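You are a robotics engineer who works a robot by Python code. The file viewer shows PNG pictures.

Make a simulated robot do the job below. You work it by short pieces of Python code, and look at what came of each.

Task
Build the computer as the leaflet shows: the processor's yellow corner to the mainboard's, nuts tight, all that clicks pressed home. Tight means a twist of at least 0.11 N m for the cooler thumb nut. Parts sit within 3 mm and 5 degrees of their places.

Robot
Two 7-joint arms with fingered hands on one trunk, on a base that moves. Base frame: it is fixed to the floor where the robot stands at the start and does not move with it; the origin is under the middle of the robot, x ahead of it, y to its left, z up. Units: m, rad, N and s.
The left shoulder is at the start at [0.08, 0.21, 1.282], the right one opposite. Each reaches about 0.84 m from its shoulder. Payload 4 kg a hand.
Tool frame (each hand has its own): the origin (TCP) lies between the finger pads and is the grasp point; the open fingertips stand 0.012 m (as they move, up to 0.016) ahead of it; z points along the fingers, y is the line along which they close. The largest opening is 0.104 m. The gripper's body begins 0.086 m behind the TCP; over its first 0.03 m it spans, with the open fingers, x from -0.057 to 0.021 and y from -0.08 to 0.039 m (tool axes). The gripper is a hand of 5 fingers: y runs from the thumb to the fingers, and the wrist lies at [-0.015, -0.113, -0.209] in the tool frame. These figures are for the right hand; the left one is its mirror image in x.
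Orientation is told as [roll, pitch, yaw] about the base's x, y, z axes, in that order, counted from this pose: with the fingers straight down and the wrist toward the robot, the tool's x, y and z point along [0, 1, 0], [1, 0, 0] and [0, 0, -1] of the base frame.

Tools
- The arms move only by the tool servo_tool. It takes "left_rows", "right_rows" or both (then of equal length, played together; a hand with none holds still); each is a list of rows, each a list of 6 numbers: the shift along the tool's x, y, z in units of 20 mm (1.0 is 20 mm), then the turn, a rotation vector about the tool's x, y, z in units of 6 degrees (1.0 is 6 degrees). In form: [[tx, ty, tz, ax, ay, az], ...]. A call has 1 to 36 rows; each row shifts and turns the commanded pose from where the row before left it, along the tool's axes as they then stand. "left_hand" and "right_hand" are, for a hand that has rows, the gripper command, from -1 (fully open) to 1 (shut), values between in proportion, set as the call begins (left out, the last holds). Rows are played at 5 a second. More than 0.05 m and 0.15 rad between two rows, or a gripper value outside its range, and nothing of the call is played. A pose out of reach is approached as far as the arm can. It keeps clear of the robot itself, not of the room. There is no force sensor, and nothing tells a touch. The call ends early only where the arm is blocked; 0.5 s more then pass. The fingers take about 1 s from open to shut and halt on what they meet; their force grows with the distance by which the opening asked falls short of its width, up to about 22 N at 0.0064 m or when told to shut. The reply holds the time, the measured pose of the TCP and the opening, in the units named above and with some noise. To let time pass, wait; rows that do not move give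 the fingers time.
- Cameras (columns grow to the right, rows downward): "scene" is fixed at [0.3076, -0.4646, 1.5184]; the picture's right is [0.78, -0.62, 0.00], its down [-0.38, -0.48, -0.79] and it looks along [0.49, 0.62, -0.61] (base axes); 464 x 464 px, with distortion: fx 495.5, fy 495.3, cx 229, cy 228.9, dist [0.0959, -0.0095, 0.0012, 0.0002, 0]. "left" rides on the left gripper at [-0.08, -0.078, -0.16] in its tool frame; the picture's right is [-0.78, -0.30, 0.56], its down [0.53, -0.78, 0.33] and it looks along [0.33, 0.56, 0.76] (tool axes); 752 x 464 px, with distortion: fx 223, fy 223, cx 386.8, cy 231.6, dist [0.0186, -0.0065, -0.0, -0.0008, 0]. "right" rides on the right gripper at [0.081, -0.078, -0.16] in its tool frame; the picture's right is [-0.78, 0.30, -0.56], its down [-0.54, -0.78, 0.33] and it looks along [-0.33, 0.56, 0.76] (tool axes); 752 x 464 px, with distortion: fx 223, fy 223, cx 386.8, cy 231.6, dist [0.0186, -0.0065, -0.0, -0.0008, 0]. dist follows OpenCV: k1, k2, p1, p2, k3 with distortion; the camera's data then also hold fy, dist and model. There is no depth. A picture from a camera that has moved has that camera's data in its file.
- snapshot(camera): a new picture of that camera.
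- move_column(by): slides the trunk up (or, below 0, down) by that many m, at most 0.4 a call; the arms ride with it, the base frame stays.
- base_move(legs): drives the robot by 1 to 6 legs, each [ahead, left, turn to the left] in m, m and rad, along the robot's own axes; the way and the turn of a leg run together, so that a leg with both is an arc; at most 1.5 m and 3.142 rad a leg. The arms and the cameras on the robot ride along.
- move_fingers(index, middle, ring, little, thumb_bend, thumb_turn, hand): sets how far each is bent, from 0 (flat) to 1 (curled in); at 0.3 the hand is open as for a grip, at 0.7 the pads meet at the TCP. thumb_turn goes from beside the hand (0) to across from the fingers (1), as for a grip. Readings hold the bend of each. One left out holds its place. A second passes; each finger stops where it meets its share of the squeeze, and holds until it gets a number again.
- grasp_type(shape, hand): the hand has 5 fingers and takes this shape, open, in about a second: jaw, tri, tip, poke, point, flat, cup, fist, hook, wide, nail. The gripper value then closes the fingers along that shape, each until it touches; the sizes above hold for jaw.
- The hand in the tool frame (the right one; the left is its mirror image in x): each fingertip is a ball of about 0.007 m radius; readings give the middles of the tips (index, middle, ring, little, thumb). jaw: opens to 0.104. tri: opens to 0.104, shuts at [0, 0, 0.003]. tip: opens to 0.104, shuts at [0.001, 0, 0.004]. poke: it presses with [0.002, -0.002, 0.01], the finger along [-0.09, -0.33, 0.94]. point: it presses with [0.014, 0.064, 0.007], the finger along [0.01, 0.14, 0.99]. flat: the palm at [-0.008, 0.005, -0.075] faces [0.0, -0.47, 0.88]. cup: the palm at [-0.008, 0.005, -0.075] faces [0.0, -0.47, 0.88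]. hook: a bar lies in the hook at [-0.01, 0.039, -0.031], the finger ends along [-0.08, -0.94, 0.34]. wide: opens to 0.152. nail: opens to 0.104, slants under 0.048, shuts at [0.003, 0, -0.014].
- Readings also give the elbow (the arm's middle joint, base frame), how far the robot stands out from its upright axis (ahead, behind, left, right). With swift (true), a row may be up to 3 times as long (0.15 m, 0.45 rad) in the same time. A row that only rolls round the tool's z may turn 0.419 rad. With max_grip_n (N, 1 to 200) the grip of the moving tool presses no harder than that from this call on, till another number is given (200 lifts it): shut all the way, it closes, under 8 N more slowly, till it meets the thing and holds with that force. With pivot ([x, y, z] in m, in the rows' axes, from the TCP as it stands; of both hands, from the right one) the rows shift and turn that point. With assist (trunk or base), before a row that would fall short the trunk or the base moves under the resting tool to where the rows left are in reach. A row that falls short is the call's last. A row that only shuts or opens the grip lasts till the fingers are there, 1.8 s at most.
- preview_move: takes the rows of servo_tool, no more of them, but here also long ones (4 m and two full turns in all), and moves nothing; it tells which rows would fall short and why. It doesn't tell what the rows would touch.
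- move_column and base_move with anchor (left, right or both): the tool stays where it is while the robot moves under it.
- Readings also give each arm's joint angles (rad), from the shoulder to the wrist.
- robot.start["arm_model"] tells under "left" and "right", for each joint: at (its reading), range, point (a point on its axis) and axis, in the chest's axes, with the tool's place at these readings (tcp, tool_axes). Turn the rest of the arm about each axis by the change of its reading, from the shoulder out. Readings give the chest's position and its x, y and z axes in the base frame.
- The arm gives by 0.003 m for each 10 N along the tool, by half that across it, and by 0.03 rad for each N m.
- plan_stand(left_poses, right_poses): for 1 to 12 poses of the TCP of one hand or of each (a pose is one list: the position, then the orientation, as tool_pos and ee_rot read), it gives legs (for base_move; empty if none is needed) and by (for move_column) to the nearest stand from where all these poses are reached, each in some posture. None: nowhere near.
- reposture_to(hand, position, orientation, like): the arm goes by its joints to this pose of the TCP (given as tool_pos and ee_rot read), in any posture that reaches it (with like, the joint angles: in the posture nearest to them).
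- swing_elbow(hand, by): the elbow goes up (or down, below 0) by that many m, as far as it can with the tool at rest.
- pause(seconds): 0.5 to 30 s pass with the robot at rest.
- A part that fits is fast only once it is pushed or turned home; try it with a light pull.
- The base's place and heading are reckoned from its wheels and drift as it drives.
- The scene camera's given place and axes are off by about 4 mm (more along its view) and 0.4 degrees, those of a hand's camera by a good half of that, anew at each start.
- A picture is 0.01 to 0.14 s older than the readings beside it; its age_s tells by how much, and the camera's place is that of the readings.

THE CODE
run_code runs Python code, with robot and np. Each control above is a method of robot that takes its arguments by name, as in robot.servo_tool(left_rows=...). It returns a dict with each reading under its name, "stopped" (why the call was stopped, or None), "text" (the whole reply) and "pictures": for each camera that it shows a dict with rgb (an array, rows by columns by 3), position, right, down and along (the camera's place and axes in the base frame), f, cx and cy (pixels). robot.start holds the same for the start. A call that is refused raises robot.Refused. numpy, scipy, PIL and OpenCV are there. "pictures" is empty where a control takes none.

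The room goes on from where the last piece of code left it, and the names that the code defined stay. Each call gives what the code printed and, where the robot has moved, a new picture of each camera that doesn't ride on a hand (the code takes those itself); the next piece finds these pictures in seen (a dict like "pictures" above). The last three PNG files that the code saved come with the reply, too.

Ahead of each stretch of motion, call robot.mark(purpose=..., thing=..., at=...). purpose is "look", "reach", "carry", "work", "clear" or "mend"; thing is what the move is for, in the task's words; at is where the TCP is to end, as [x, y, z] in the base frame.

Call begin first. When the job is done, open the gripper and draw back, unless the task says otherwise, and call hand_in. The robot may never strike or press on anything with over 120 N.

Request:
begin()

```text
The code runs in /workdir/runs/start0.
t: 0.0
left_tool_pos: [0.533, 0.2592, 1.1579]
left_ee_rot: [0.0, 0.003, 0.0]
left_gripper_width: 0.1038
left_shape: jaw
left_bend: [0.3, 0.3, 0.3, 0.3, 0.3, 0.97]
left_fingertips: [[-0.0056, 0.0576, 0.003], [0.0116, 0.0587, 0.0041], [0.0289, 0.0604, -0.0001], [0.0436, 0.0576, -0.0191], [-0.0001, -0.0586, 0.002]]
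left_joint angles: [0.517, 0.997, -0.415, 1.758, 0.483, -1.97, 0.197]
left_elbow: [0.2845, 0.3388, 1.1038]
right_tool_pos: [0.4605, -0.1813, 1.0841]
right_ee_rot: [0.0, 0.002, 0.0]
right_gripper_width: 0.1039
right_shape: jaw
right_bend: [0.3, 0.3, 0.3, 0.3, 0.3, 0.97]
right_fingertips: [[0.0058, 0.0585, 0.0033], [-0.0113, 0.0592, 0.004], [-0.028, 0.0593, -0.0003], [-0.0438, 0.0571, -0.0188], [-0.0001, -0.0586, 0.0019]]
right_joint angles: [0.183, 0.579, -0.271, 2.105, 0.099, -2.014, 0.168]
right_elbow: [0.2254, -0.244, 1.0193]
trunk travel left (down, up): [-0.657, 0.183]
robot x, y, heading: [-0.0007, -0.0002, -0.001]
stands out: [0.608, 0.27, 0.401, 0.293]
chest position: [0.003, 0.0009, 1.2814]
chest axes: [[1.0, 0.0, -0.0026], [0.0, 1.0, -0.0004], [0.0026, 0.0004, 1.0]]
at 0 s; pictures: scene
```

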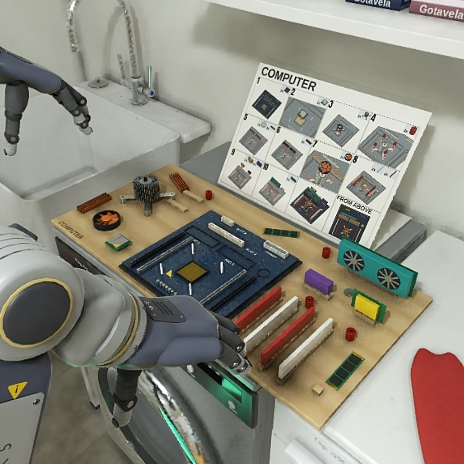

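```python
from PIL import Image
import os, json
print(robot.start.keys())
print(robot.start['arm_model'])
def snap(cam, name=None, scale=1):
    r = robot.snapshot(camera=cam)
    p = r['pictures'][cam]
    im = Image.fromarray(p['rgb'])
    if scale!=1: im = im.resize((int(im.width*scale), int(im.height*scale)), Image.LANCZOS)
    if name: im.save(name)
    return p
ps = snap('scene','scene.png',3)
pl = snap('left','left.png',2)
pr = snap('right','right.png',2)
for p in (ps,pl,pr): print({k:v for k,v in p.items() if k!='rgb'})
```

```text
dict_keys(['stopped', 'text', 't', 'left_tool_pos', 'left_ee_rot', 'left_gripper_width', 'left_shape', 'left_bend', 'left_fingertips', 'left_joint angles', 'left_elbow', 'right_tool_pos', 'right_ee_rot', 'right_gripper_width', 'right_shape', 'right_bend', 'right_fingertips', 'right_joint angles', 'right_elbow', 'trunk travel left (down, up)', 'robot x, y, heading', 'stands out', 'chest position', 'chest axes', 'pictures', 'arm_model'])
{'left': {'at': [0.51697, 0.99606, -0.41539, 1.75685, 0.48311, -1.97048, 0.19652], 'range': [[-1.8675, 1.8675], [-1.15192, 2.16421], [-2.56563, 2.56563], [0.03491, 2.56563], [-2.86234, 2.86234], [-2.00713, 2.00713], [-3.00197, 3.00197]], 'point': [[0.0764, 0.2095, 0.0704], [0.0766, 0.2095, 0.0004], [0.1424, 0.2469, -0.0484], [0.2833, 0.3362, -0.1775], [0.3131, 0.3111, -0.0875], [0.4117, 0.2743, 0.0873], [0.4541, 0.2744, 0.0315]], 'axis': [[-0.0026, -0.0004, 1.0], [0.4943, -0.8693, 0.001], [-0.731, -0.4151, 0.5416], [0.2625, -0.9037, -0.3383], [-0.4837, 0.1802, -0.8565], [-0.1554, -0.9807, -0.1185], [-0.6052, -0.0003, 0.7961]], 'slides': [False, False, False, False, False, False, False], 'tcp': [0.5261, 0.2594, -0.1215], 'tool_axes': [[-0.0001, 1.0, 0.0003], [1.0, 0.0001, 0.0043], [0.0043, 0.0003, -1.0]]},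 'right': {'at': [0.18361, 0.57875, -0.27105, 2.10417, 0.09966, -2.01446, 0.16685], 'range': [[-1.8675, 1.8675], [-1.15192, 2.16421], [-2.56563, 2.56563], [0.03491, 2.56563], [-2.86234, 2.86234], [-2.00713, 2.00713], [-3.00197, 3.00197]], 'point': [[0.0764, -0.2105, 0.0702], [0.0766, -0.2105, 0.0002], [0.1252, -0.2194, -0.075], [0.2218, -0.2426, -0.2611], [0.2471, -0.2277, -0.1675], [0.3387, -0.197, 0.0121], [0.3811, -0.197, -0.0436]], 'axis': [[0.0026, 0.0004, -1.0], [-0.1825, -0.9832, -0.0008], [0.54, -0.0995, -0.8357], [0.0441, -0.9883, 0.1462], [0.4493, 0.1503, 0.8807], [0.1326, -0.986, 0.1007], [0.6051, 0.0001, -0.7961]], 'slides': [False, False, False, False, False, False, False], 'tcp': [0.4531, -0.182, -0.1966], 'tool_axes': [[-0.0003, 1.0, -0.0001], [1.0, 0.0003, 0.0041], [0.0041, -0.0001, -1.0]]}}
{'position': array([ 0.3076, -0.4646,  1.5184]), 'right': array([ 0.7809, -0.6247,  0.    ]), 'down': array([-0.3825, -0.4782, -0.7906]), 'along': array([ 0.4939,  0.6174, -0.6123]), 'f': 495.5, 'cx': 229.0, 'cy': 228.9, 'fy': 495.3, 'dist': array([ 0.0959, -0.0095,  0.0012,  0.0002,  0.    ]), 'model': 'radial', 'age_s': 0.042}
{'position': array([0.4559, 0.1793, 1.3161]), 'right': array([-0.2958, -0.7769, -0.5558]), 'down': array([-0.7775,  0.5339, -0.3324]), 'along': array([ 0.555 ,  0.3338, -0.762 ]), 'f': 223.0, 'cx': 386.8, 'cy': 231.6, 'fy': 223.0, 'dist': array([ 0.0186, -0.0065, -0.    , -0.0008,  0.    ]), 'model': 'radial', 'age_s': 0.022}
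{'position': array([ 0.3803, -0.1   ,  1.2431]), 'right': array([ 0.2972, -0.7756,  0.5569]), 'down': array([-0.777 , -0.5354, -0.3309]), 'along': array([ 0.5548, -0.3344, -0.7619]), 'f': 223.0, 'cx': 386.8, 'cy': 231.6, 'fy': 223.0, 'dist': array([ 0.0186, -0.0065, -0.    , -0.0008,  0.    ]), 'model': 'radial', 'age_s': 0.04}
at 0 s; pictures: scene.png, left.png, right.png
```

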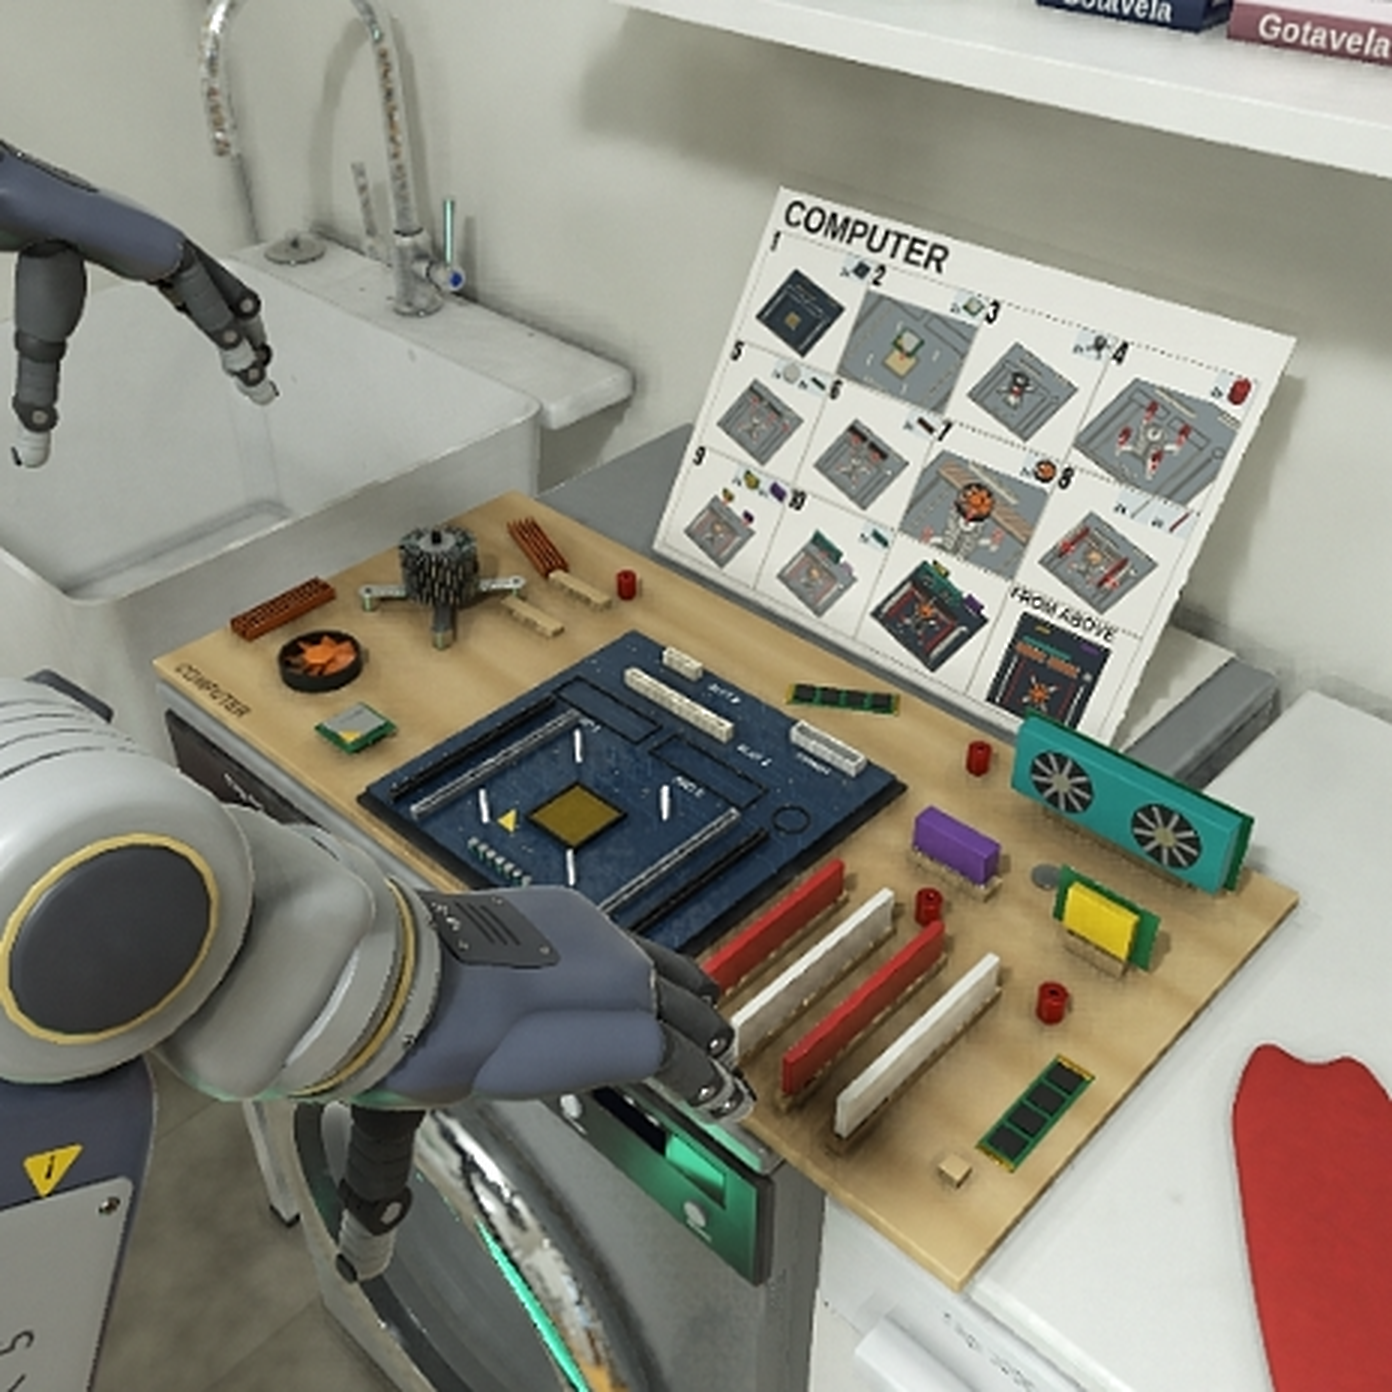

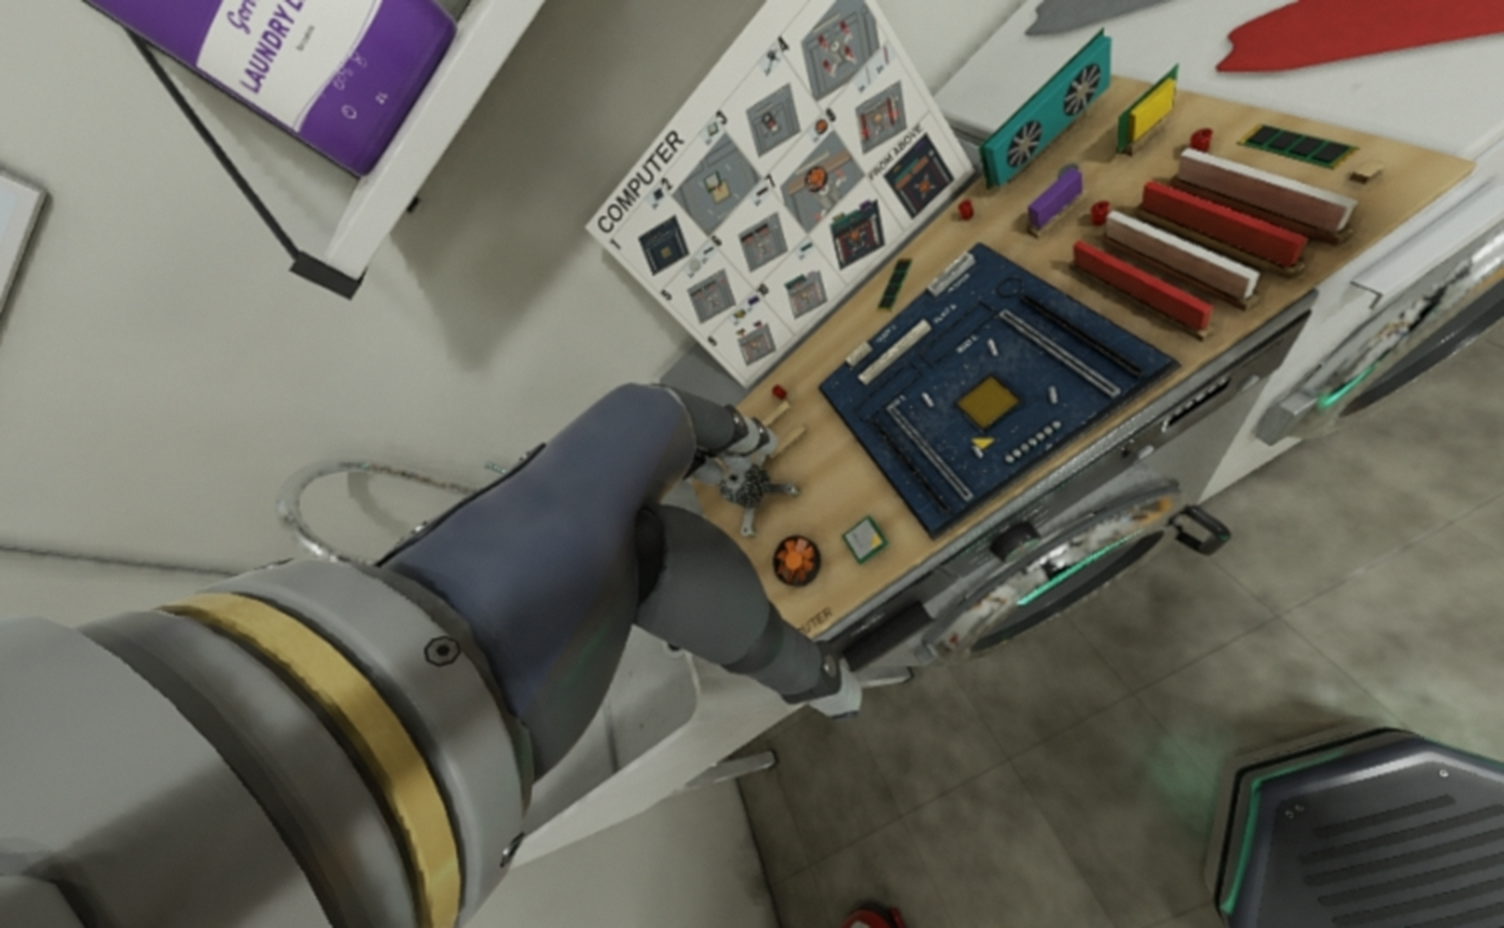

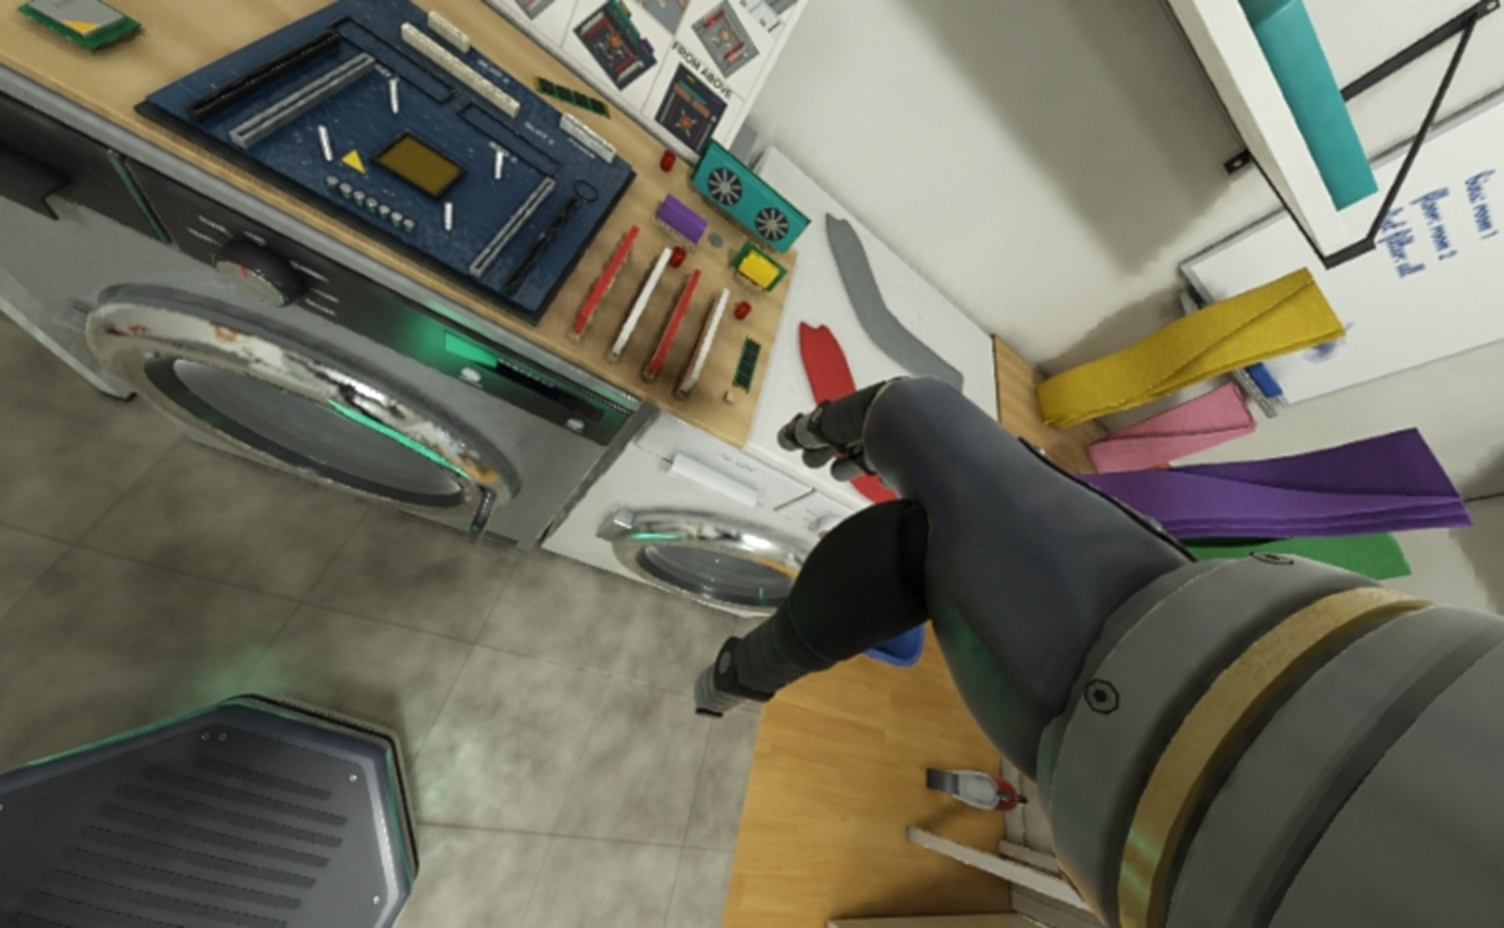

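```python
import cv2
def avg(cam, n=8):
    acc=None
    for i in range(n):
        p = robot.snapshot(camera=cam)['pictures'][cam]
        a = p['rgb'].astype(np.float32)
        acc = a if acc is None else acc+a
    p=dict(p); p['rgb']=(acc/n)
    return p
def K(p): return np.array([[p['f'],0,p['cx']],[0,p.get('fy',p['f']),p['cy']],[0,0,1]])
def Rc(p): return np.array([p['right'],p['down'],p['along']])  # world->cam
def proj(p, P):
    P=np.atleast_2d(np.array(P,float))
    c=(P-p['position'])@Rc(p).T
    x=c[:,0]/c[:,2]; y=c[:,1]/c[:,2]
    k1,k2,p1,p2,k3=p['dist']
    r2=x*x+y*y; d=1+k1*r2+k2*r2*r2+k3*r2**3
    xd=x*d+2*p1*x*y+p2*(r2+2*x*x); yd=y*d+p1*(r2+2*y*y)+2*p2*x*y
    return np.stack([p['f']*xd+p['cx'], p['fy']*yd+p['cy']],1)
def ray(p, uv):
    uv=np.array(uv,float).reshape(-1,1,2)
    n=cv2.undistortPointsIter(uv,K(p),np.array(p['dist']),None,None,(3,50,1e-9)).reshape(-1,2)
    d=np.c_[n,np.ones(len(n))]@Rc(p)
    return d/np.linalg.norm(d,axis=1,keepdims=True)
def onz(p, uv, z):
    d=ray(p,uv); t=(z-p['position'][2])/d[:,2]
    return p['position']+d*t[:,None]
def tri(*obs):
    A=np.zeros((3,3)); b=np.zeros(3)
    for p,uv in obs:
        d=ray(p,uv)[0]; M=np.eye(3)-np.outer(d,d); A+=M; b+=M@p['position']
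    X=np.linalg.solve(A,b)
    return X,[np.round(proj(p,X)[0]-np.array(uv),1) for p,uv in obs]
def crop(p, box, s, name=None):
    x0,y0,x1,y1=box
    a=np.clip(p['rgb'],0,255).astype(np.uint8)[y0:y1,x0:x1]
    im=Image.fromarray(a).resize(((x1-x0)*s,(y1-y0)*s),Image.BICUBIC)
    if name: im.save(name)
    return im
S0=avg('scene',12); L0=avg('left',12); R0=avg('right',12)
print(robot.snapshot(camera='scene')['t'])
def warpq(p, quad, W,H,name):
    M=cv2.getPerspectiveTransform(np.float32([[0,0],[W,0],[W,H],[0,H]]),np.float32(quad))
    im=cv2.warpPerspective(p['rgb'],M,(W,H),flags=cv2.INTER_CUBIC|cv2.WARP_INVERSE_MAP)
    Image.fromarray(np.clip(im,0,255).astype(np.uint8)).save(name)
warpq(S0,np.array([[781,187],[1296,340],[1100,775],[652,550]])/3,1500,1150,'leaf.png')
crop(S0,(40,140,260,320),7,'a.png')
crop(S0,(220,220,440,440),7,'b.png')
```

```text
Traceback (most recent call last):
  File "code2", line 42, in <module>
    print(robot.snapshot(camera='scene')['t'])
          ~~~~~~~~~~~~~~~~~~~~~~~~~~~~~~^^^^^
KeyError: 't'
at 0 s; pictures: none, as the robot has not moved
```

```python
def warpq(p, quad, W,H,name):
    M=cv2.getPerspectiveTransform(np.float32([[0,0],[W,0],[W,H],[0,H]]),np.float32(quad))
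    im=cv2.warpPerspective(p['rgb'],M,(W,H),flags=cv2.INTER_CUBIC|cv2.WARP_INVERSE_MAP)
    Image.fromarray(np.clip(im,0,255).astype(np.uint8)).save(name)
warpq(S0,np.array([[781,187],[1296,340],[1100,775],[652,550]])/3,1500,1150,'leaf.png')
crop(S0,(40,140,260,320),7,'a.png')
crop(S0,(220,220,440,440),7,'b.png')
```

```text
at 0 s; pictures: leaf.png, a.png, b.png
```

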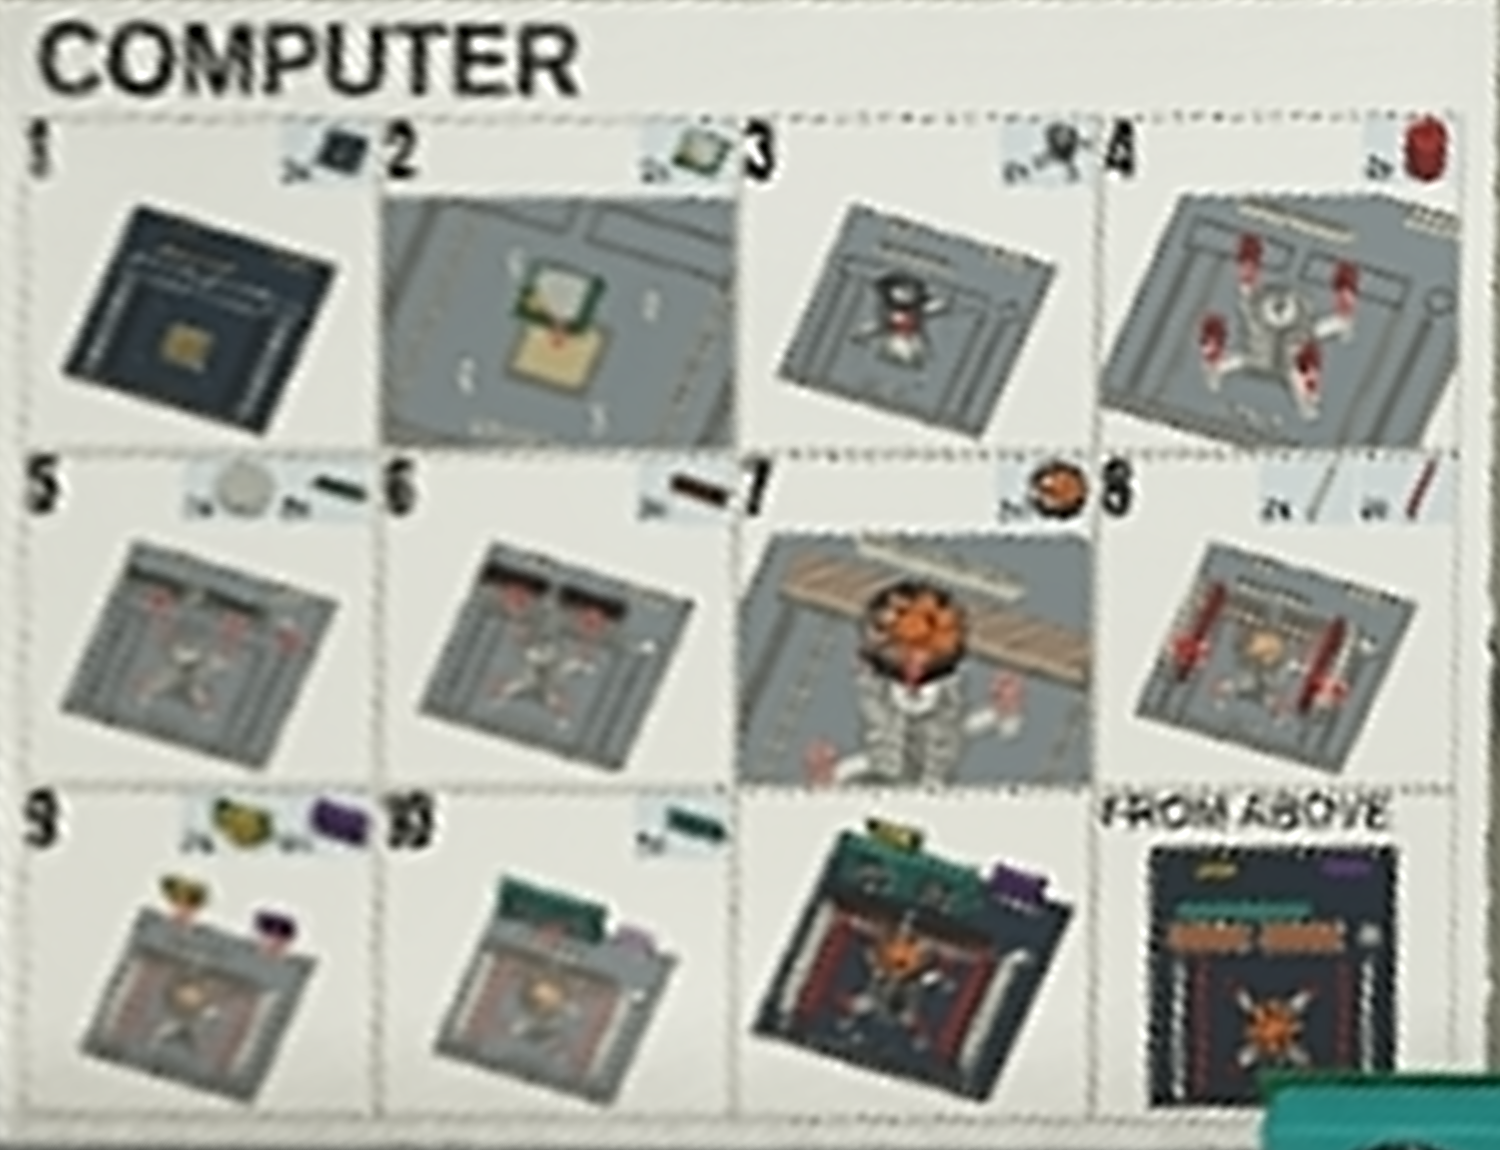

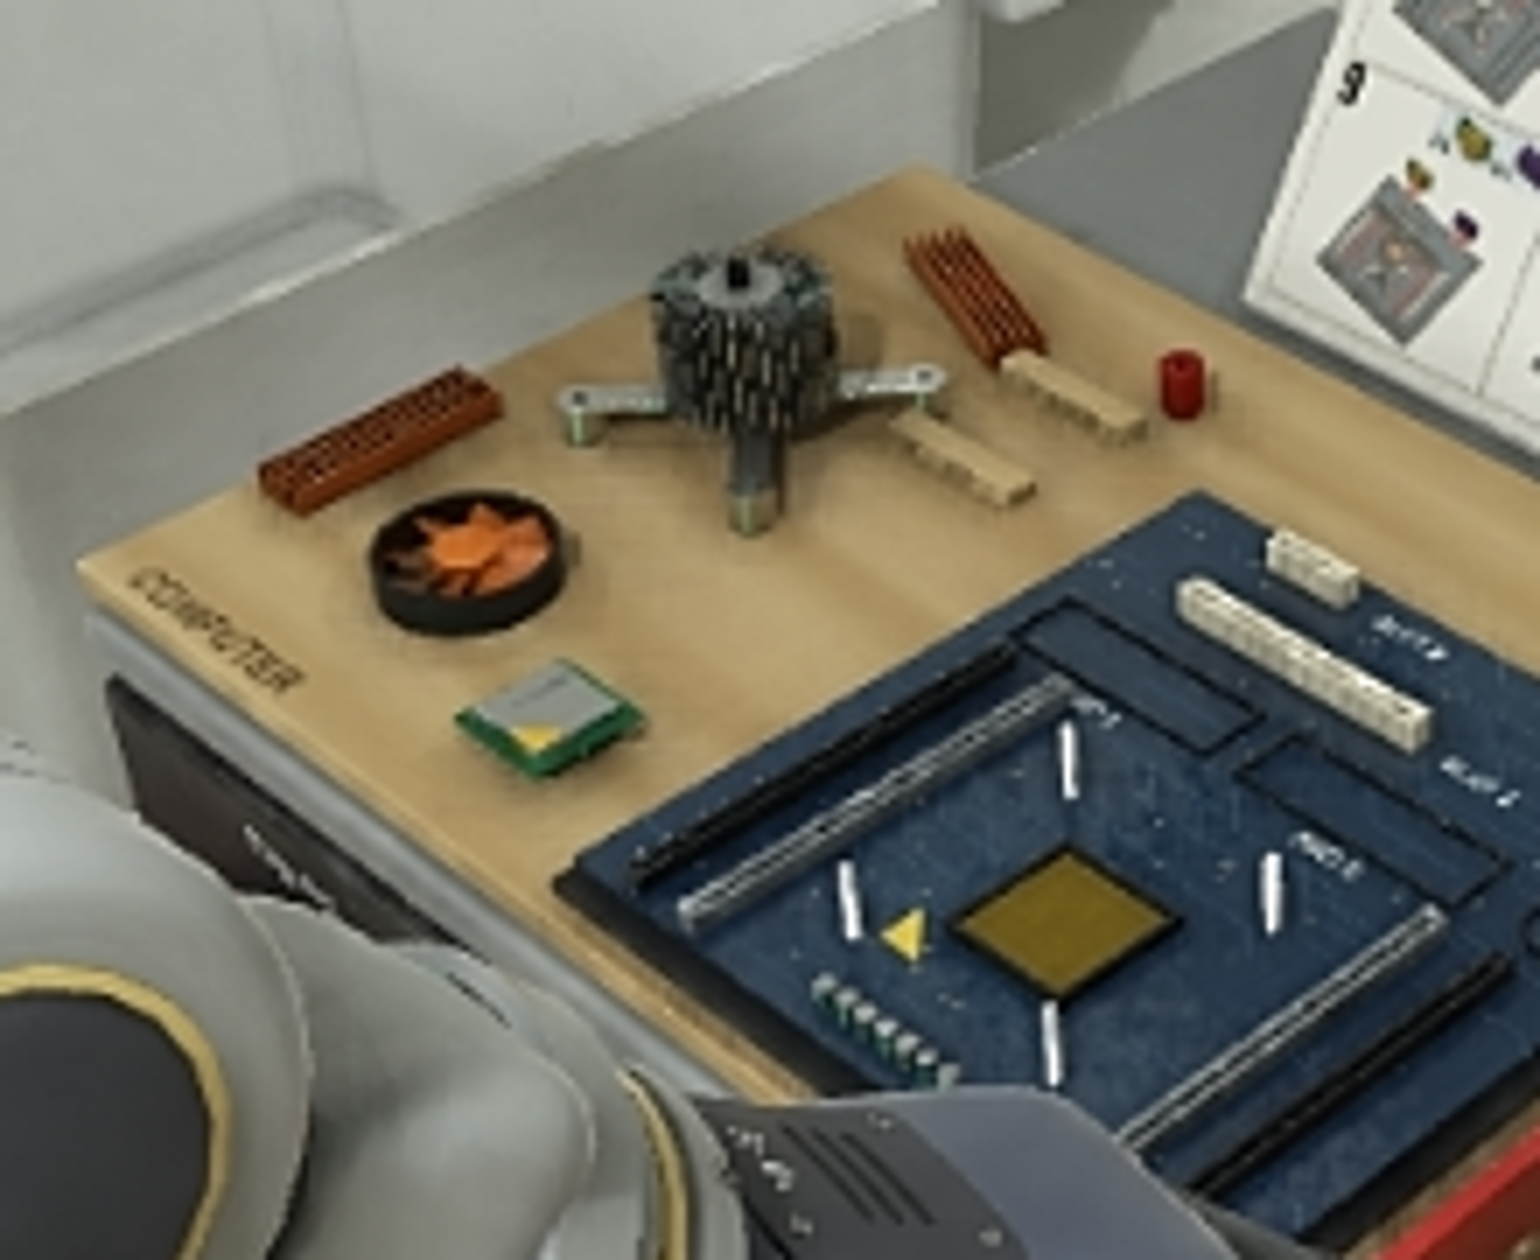

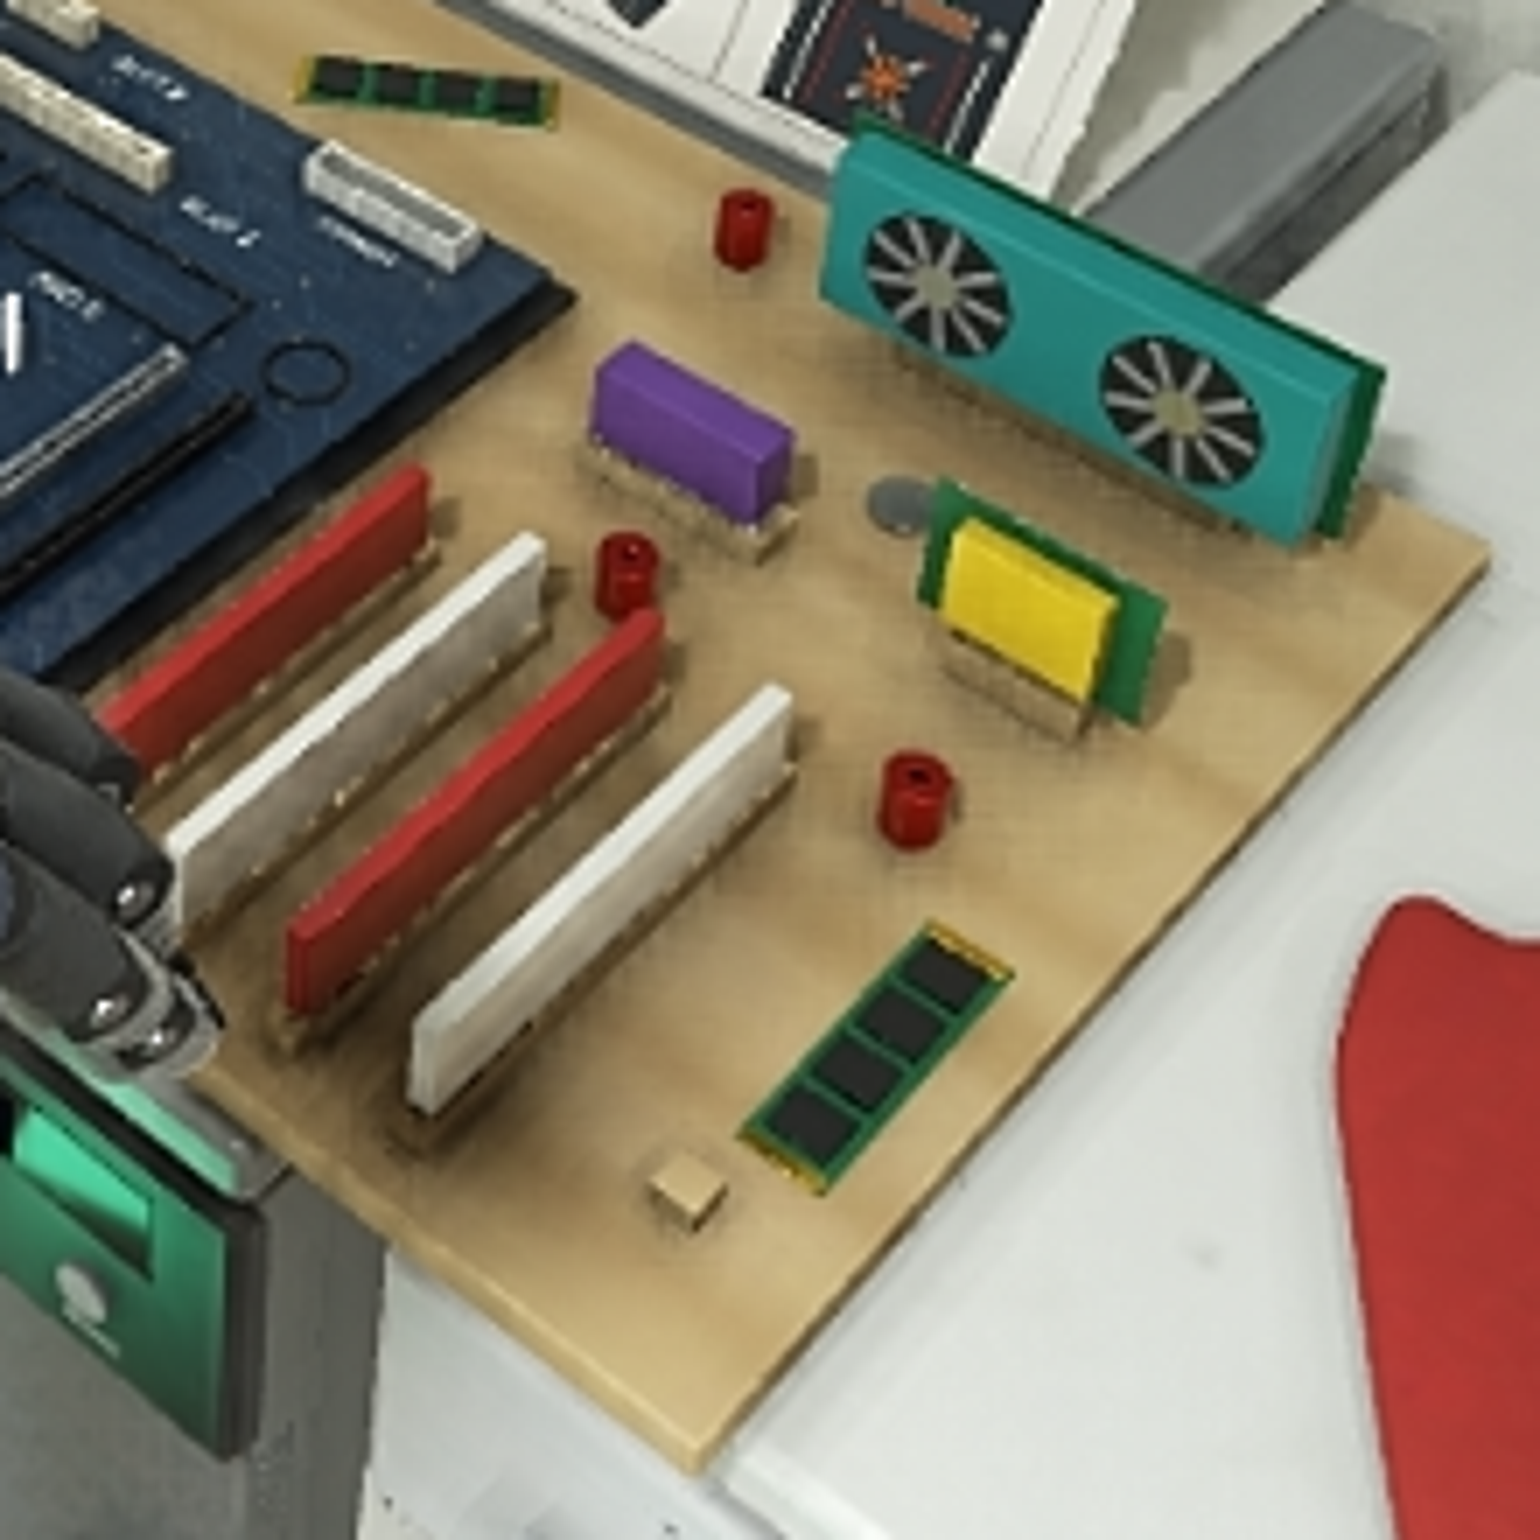

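```python
crop(L0,(330,0,750,330),4,'a.png')
crop(R0,(0,0,420,240),4,'b.png')
def f3(x): return np.round(x,4)
# rough: pixel -> (x/s-0.5)
def px(u,v,s,x0=0,y0=0): return np.array([x0+(u+.5)/s-.5,y0+(v+.5)/s-.5])
print(tri((S0,px(1067,922,7,40,140)),(L0,px(988,402,2)),(R0,px(418,164,2))))
print(tri((S0,px(695,1450,7,220,220)),(L0,px(1476,162,2)),(R0,px(744,447,2))))
print(tri((S0,px(1490,545,7,220,220)),(R0,px(797,251,2))))
print(tri((S0,px(575,295,7,220,220)),(L0,px(977,243,2)),(R0,px(636,175,2))))
```

```text
(array([0.69021756, 0.13024726, 0.87572447]), [array([-1., -2.]), array([-0.6, -0. ]), array([2.4, 3.6])])
(array([ 0.65832895, -0.2323892 ,  0.85169375]), [array([-0.2, -1.6]), array([-1.5,  0.3]), array([0.4, 1.3])])
(array([ 1.01508457, -0.18286867,  0.85008694]), [array([ 0.1, -1.9]), array([-0.3,  1.3])])
(array([0.88822473, 0.02885552, 0.85958207]), [array([-0.2, -1.4]), array([-0.2, -0.1]), array([0.1, 1.8])])
at 0 s; pictures: a.png, b.png
```

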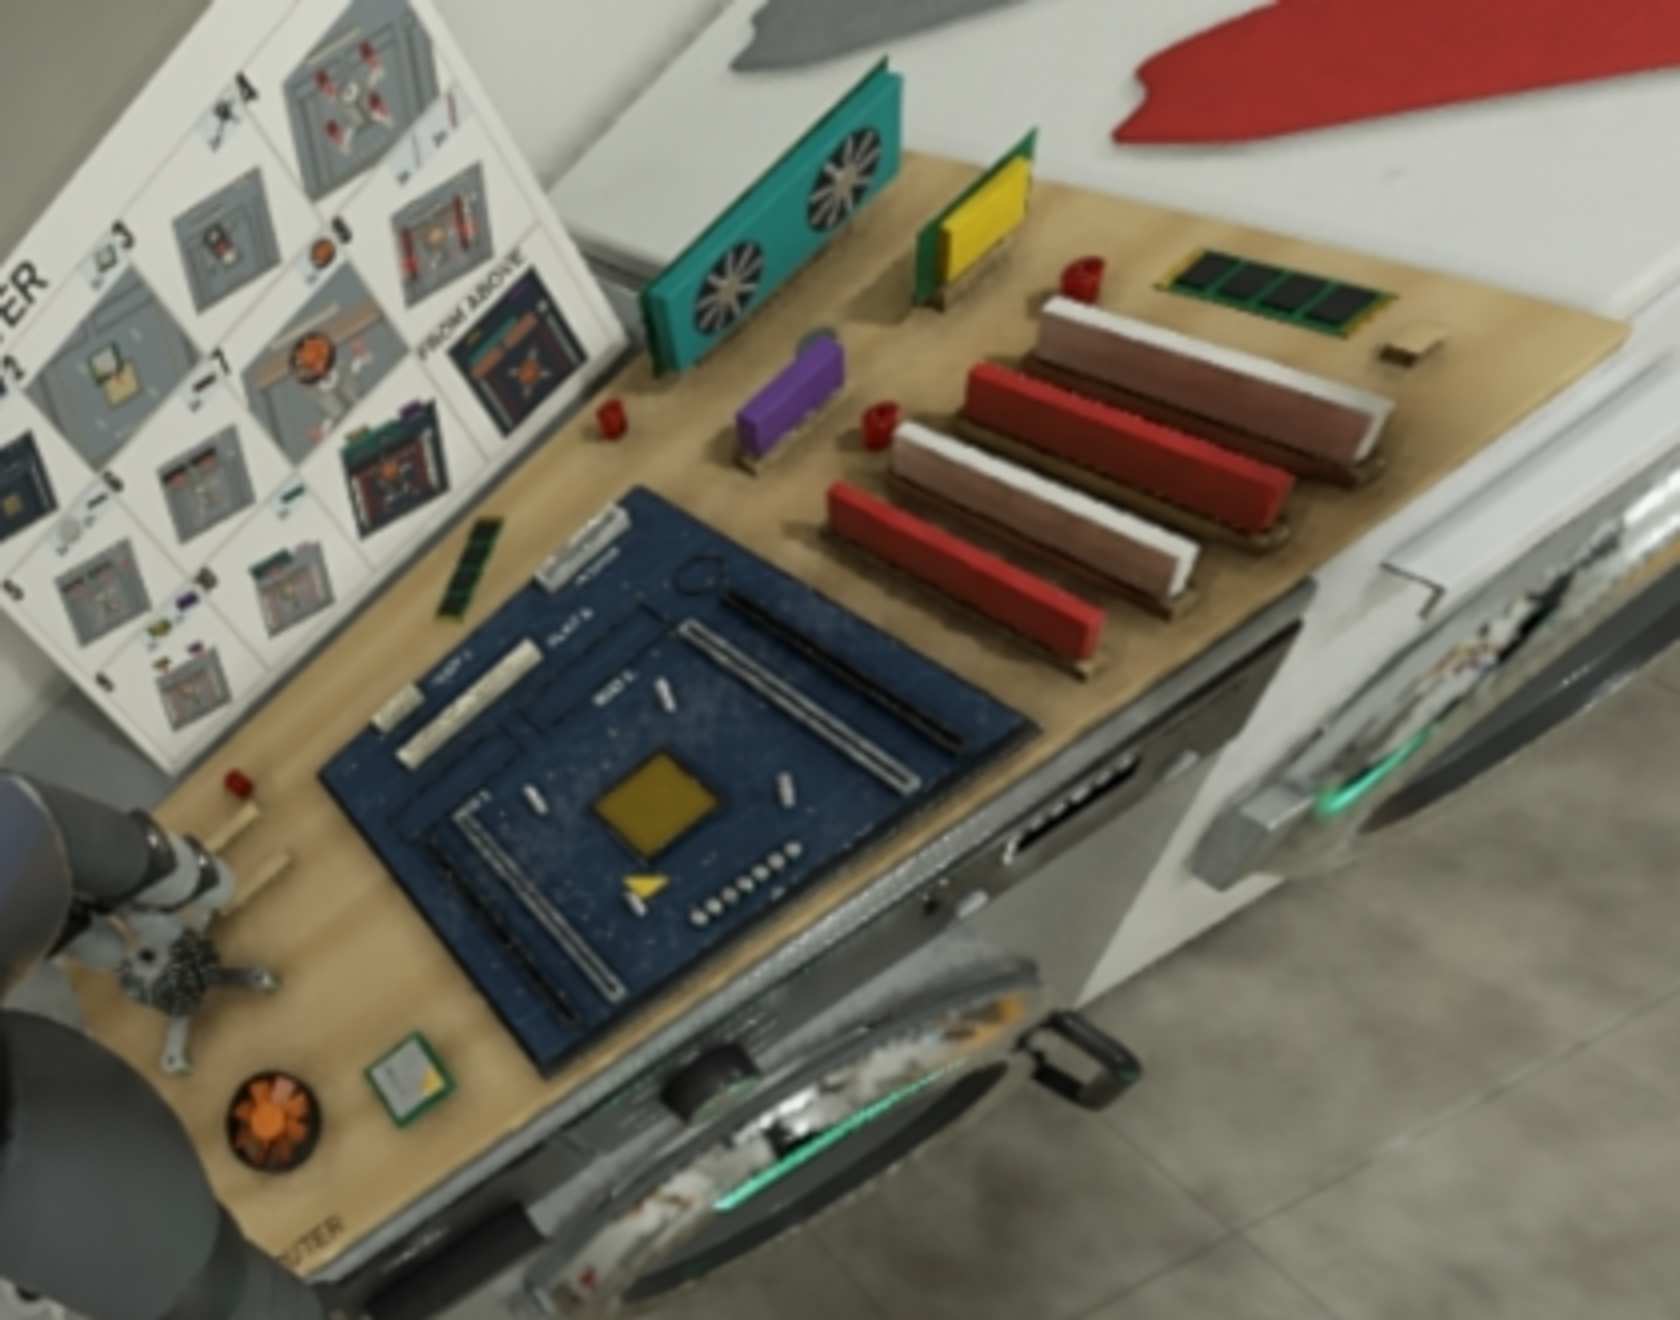

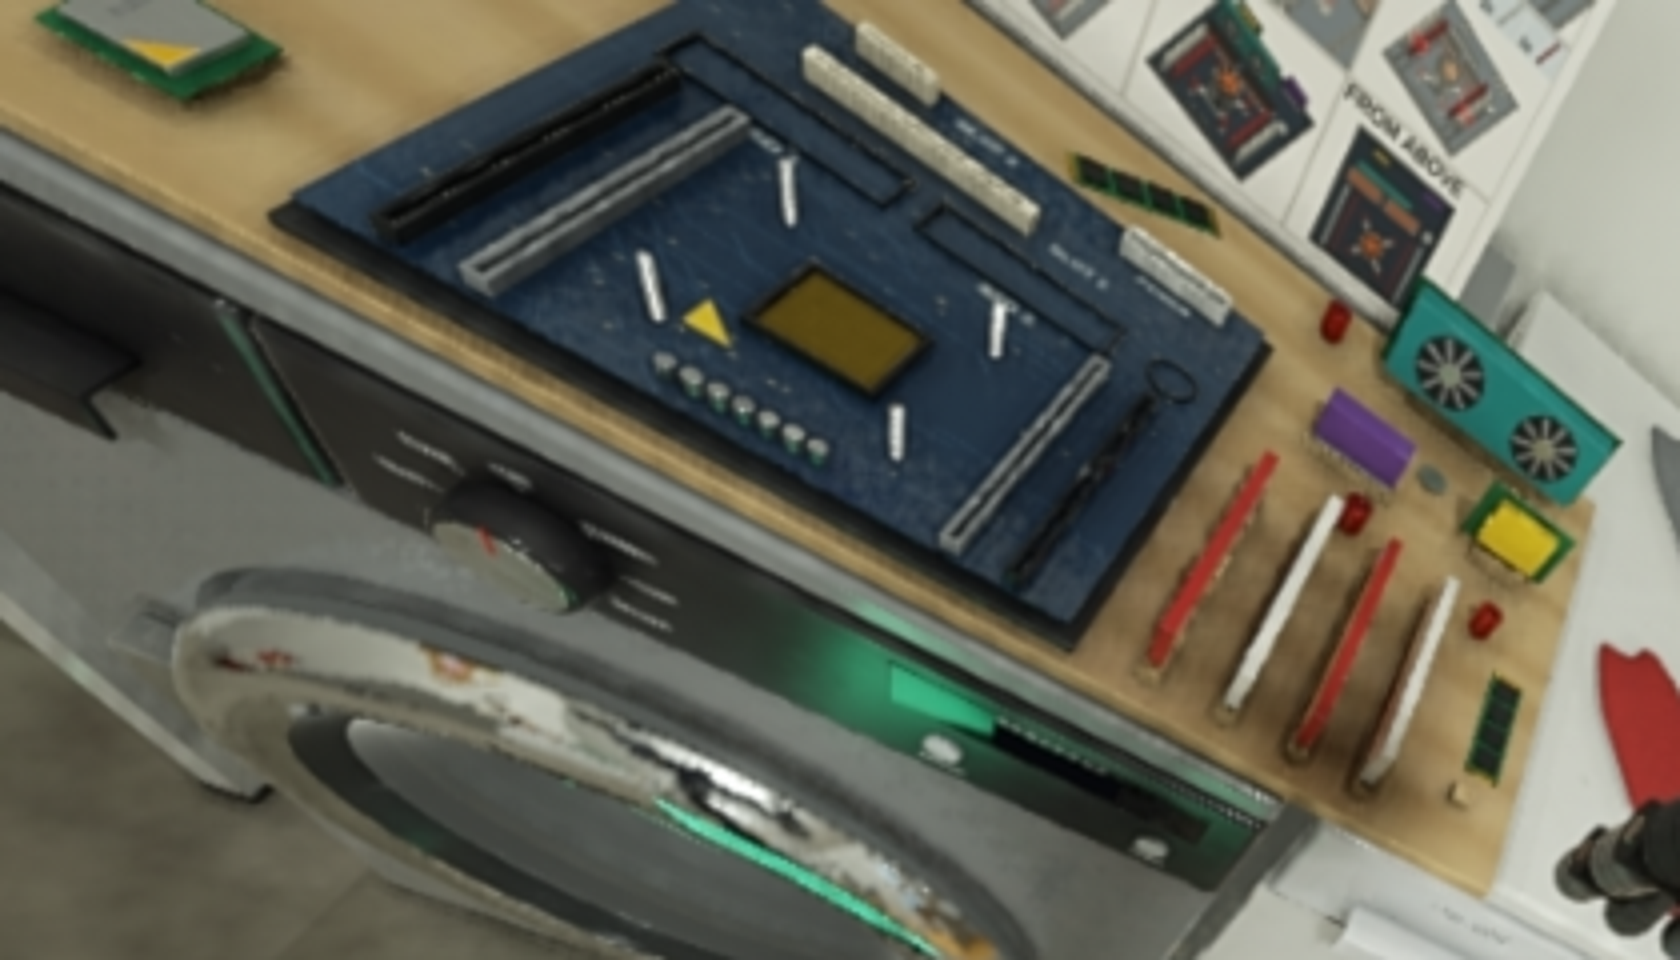

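```python
from PIL import ImageDraw
def ortho(p, z, xr, yr, res, name=None, grid=0.05, pts=None):
    # image: up = +x, left = +y
    xs=np.arange(xr[1],xr[0],-res); ys=np.arange(yr[1],yr[0],-res)
    X,Y=np.meshgrid(xs,ys,indexing='ij')
    P=np.stack([X.ravel(),Y.ravel(),np.full(X.size,z)],1)
    uv=proj(p,P).reshape(len(xs),len(ys),2).astype(np.float32)
    im=cv2.remap(p['rgb'].astype(np.float32),uv[...,0],uv[...,1],cv2.INTER_CUBIC)
    im=Image.fromarray(np.clip(im,0,255).astype(np.uint8))
    d=ImageDraw.Draw(im,'RGBA')
    if grid:
        for gx in np.arange(np.ceil(xr[0]/grid)*grid,xr[1],grid):
            v=(xr[1]-gx)/res; d.line([(0,v),(im.width,v)],fill=(0,255,255,70)); d.text((2,v+1),'%.3f'%gx,fill=(255,255,0,255))
        for gy in np.arange(np.ceil(yr[0]/grid)*grid,yr[1],grid):
            u=(yr[1]-gy)/res; d.line([(u,0),(u,im.height)],fill=(0,255,255,70)); d.text((u+2,2),'%.3f'%gy,fill=(255,255,0,255))
    if pts is not None:
        for q in pts:
            u=(yr[1]-q[1])/res; v=(xr[1]-q[0])/res
            d.line([(u-6,v),(u+6,v)],fill=(255,0,255,255)); d.line([(u,v-6),(u,v+6)],fill=(255,0,255,255))
    if name: im.save(name)
    return im
ortho(S0,0.858,(0.5,1.06),(-0.28,0.62),0.0005,'a.png')
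ortho(L0,0.858,(0.5,1.06),(-0.28,0.62),0.0005,'b.png')
ortho(R0,0.858,(0.5,1.06),(-0.28,0.62),0.0005,'c.png')
```

```text
at 0 s; pictures: a.png, b.png, c.png
```

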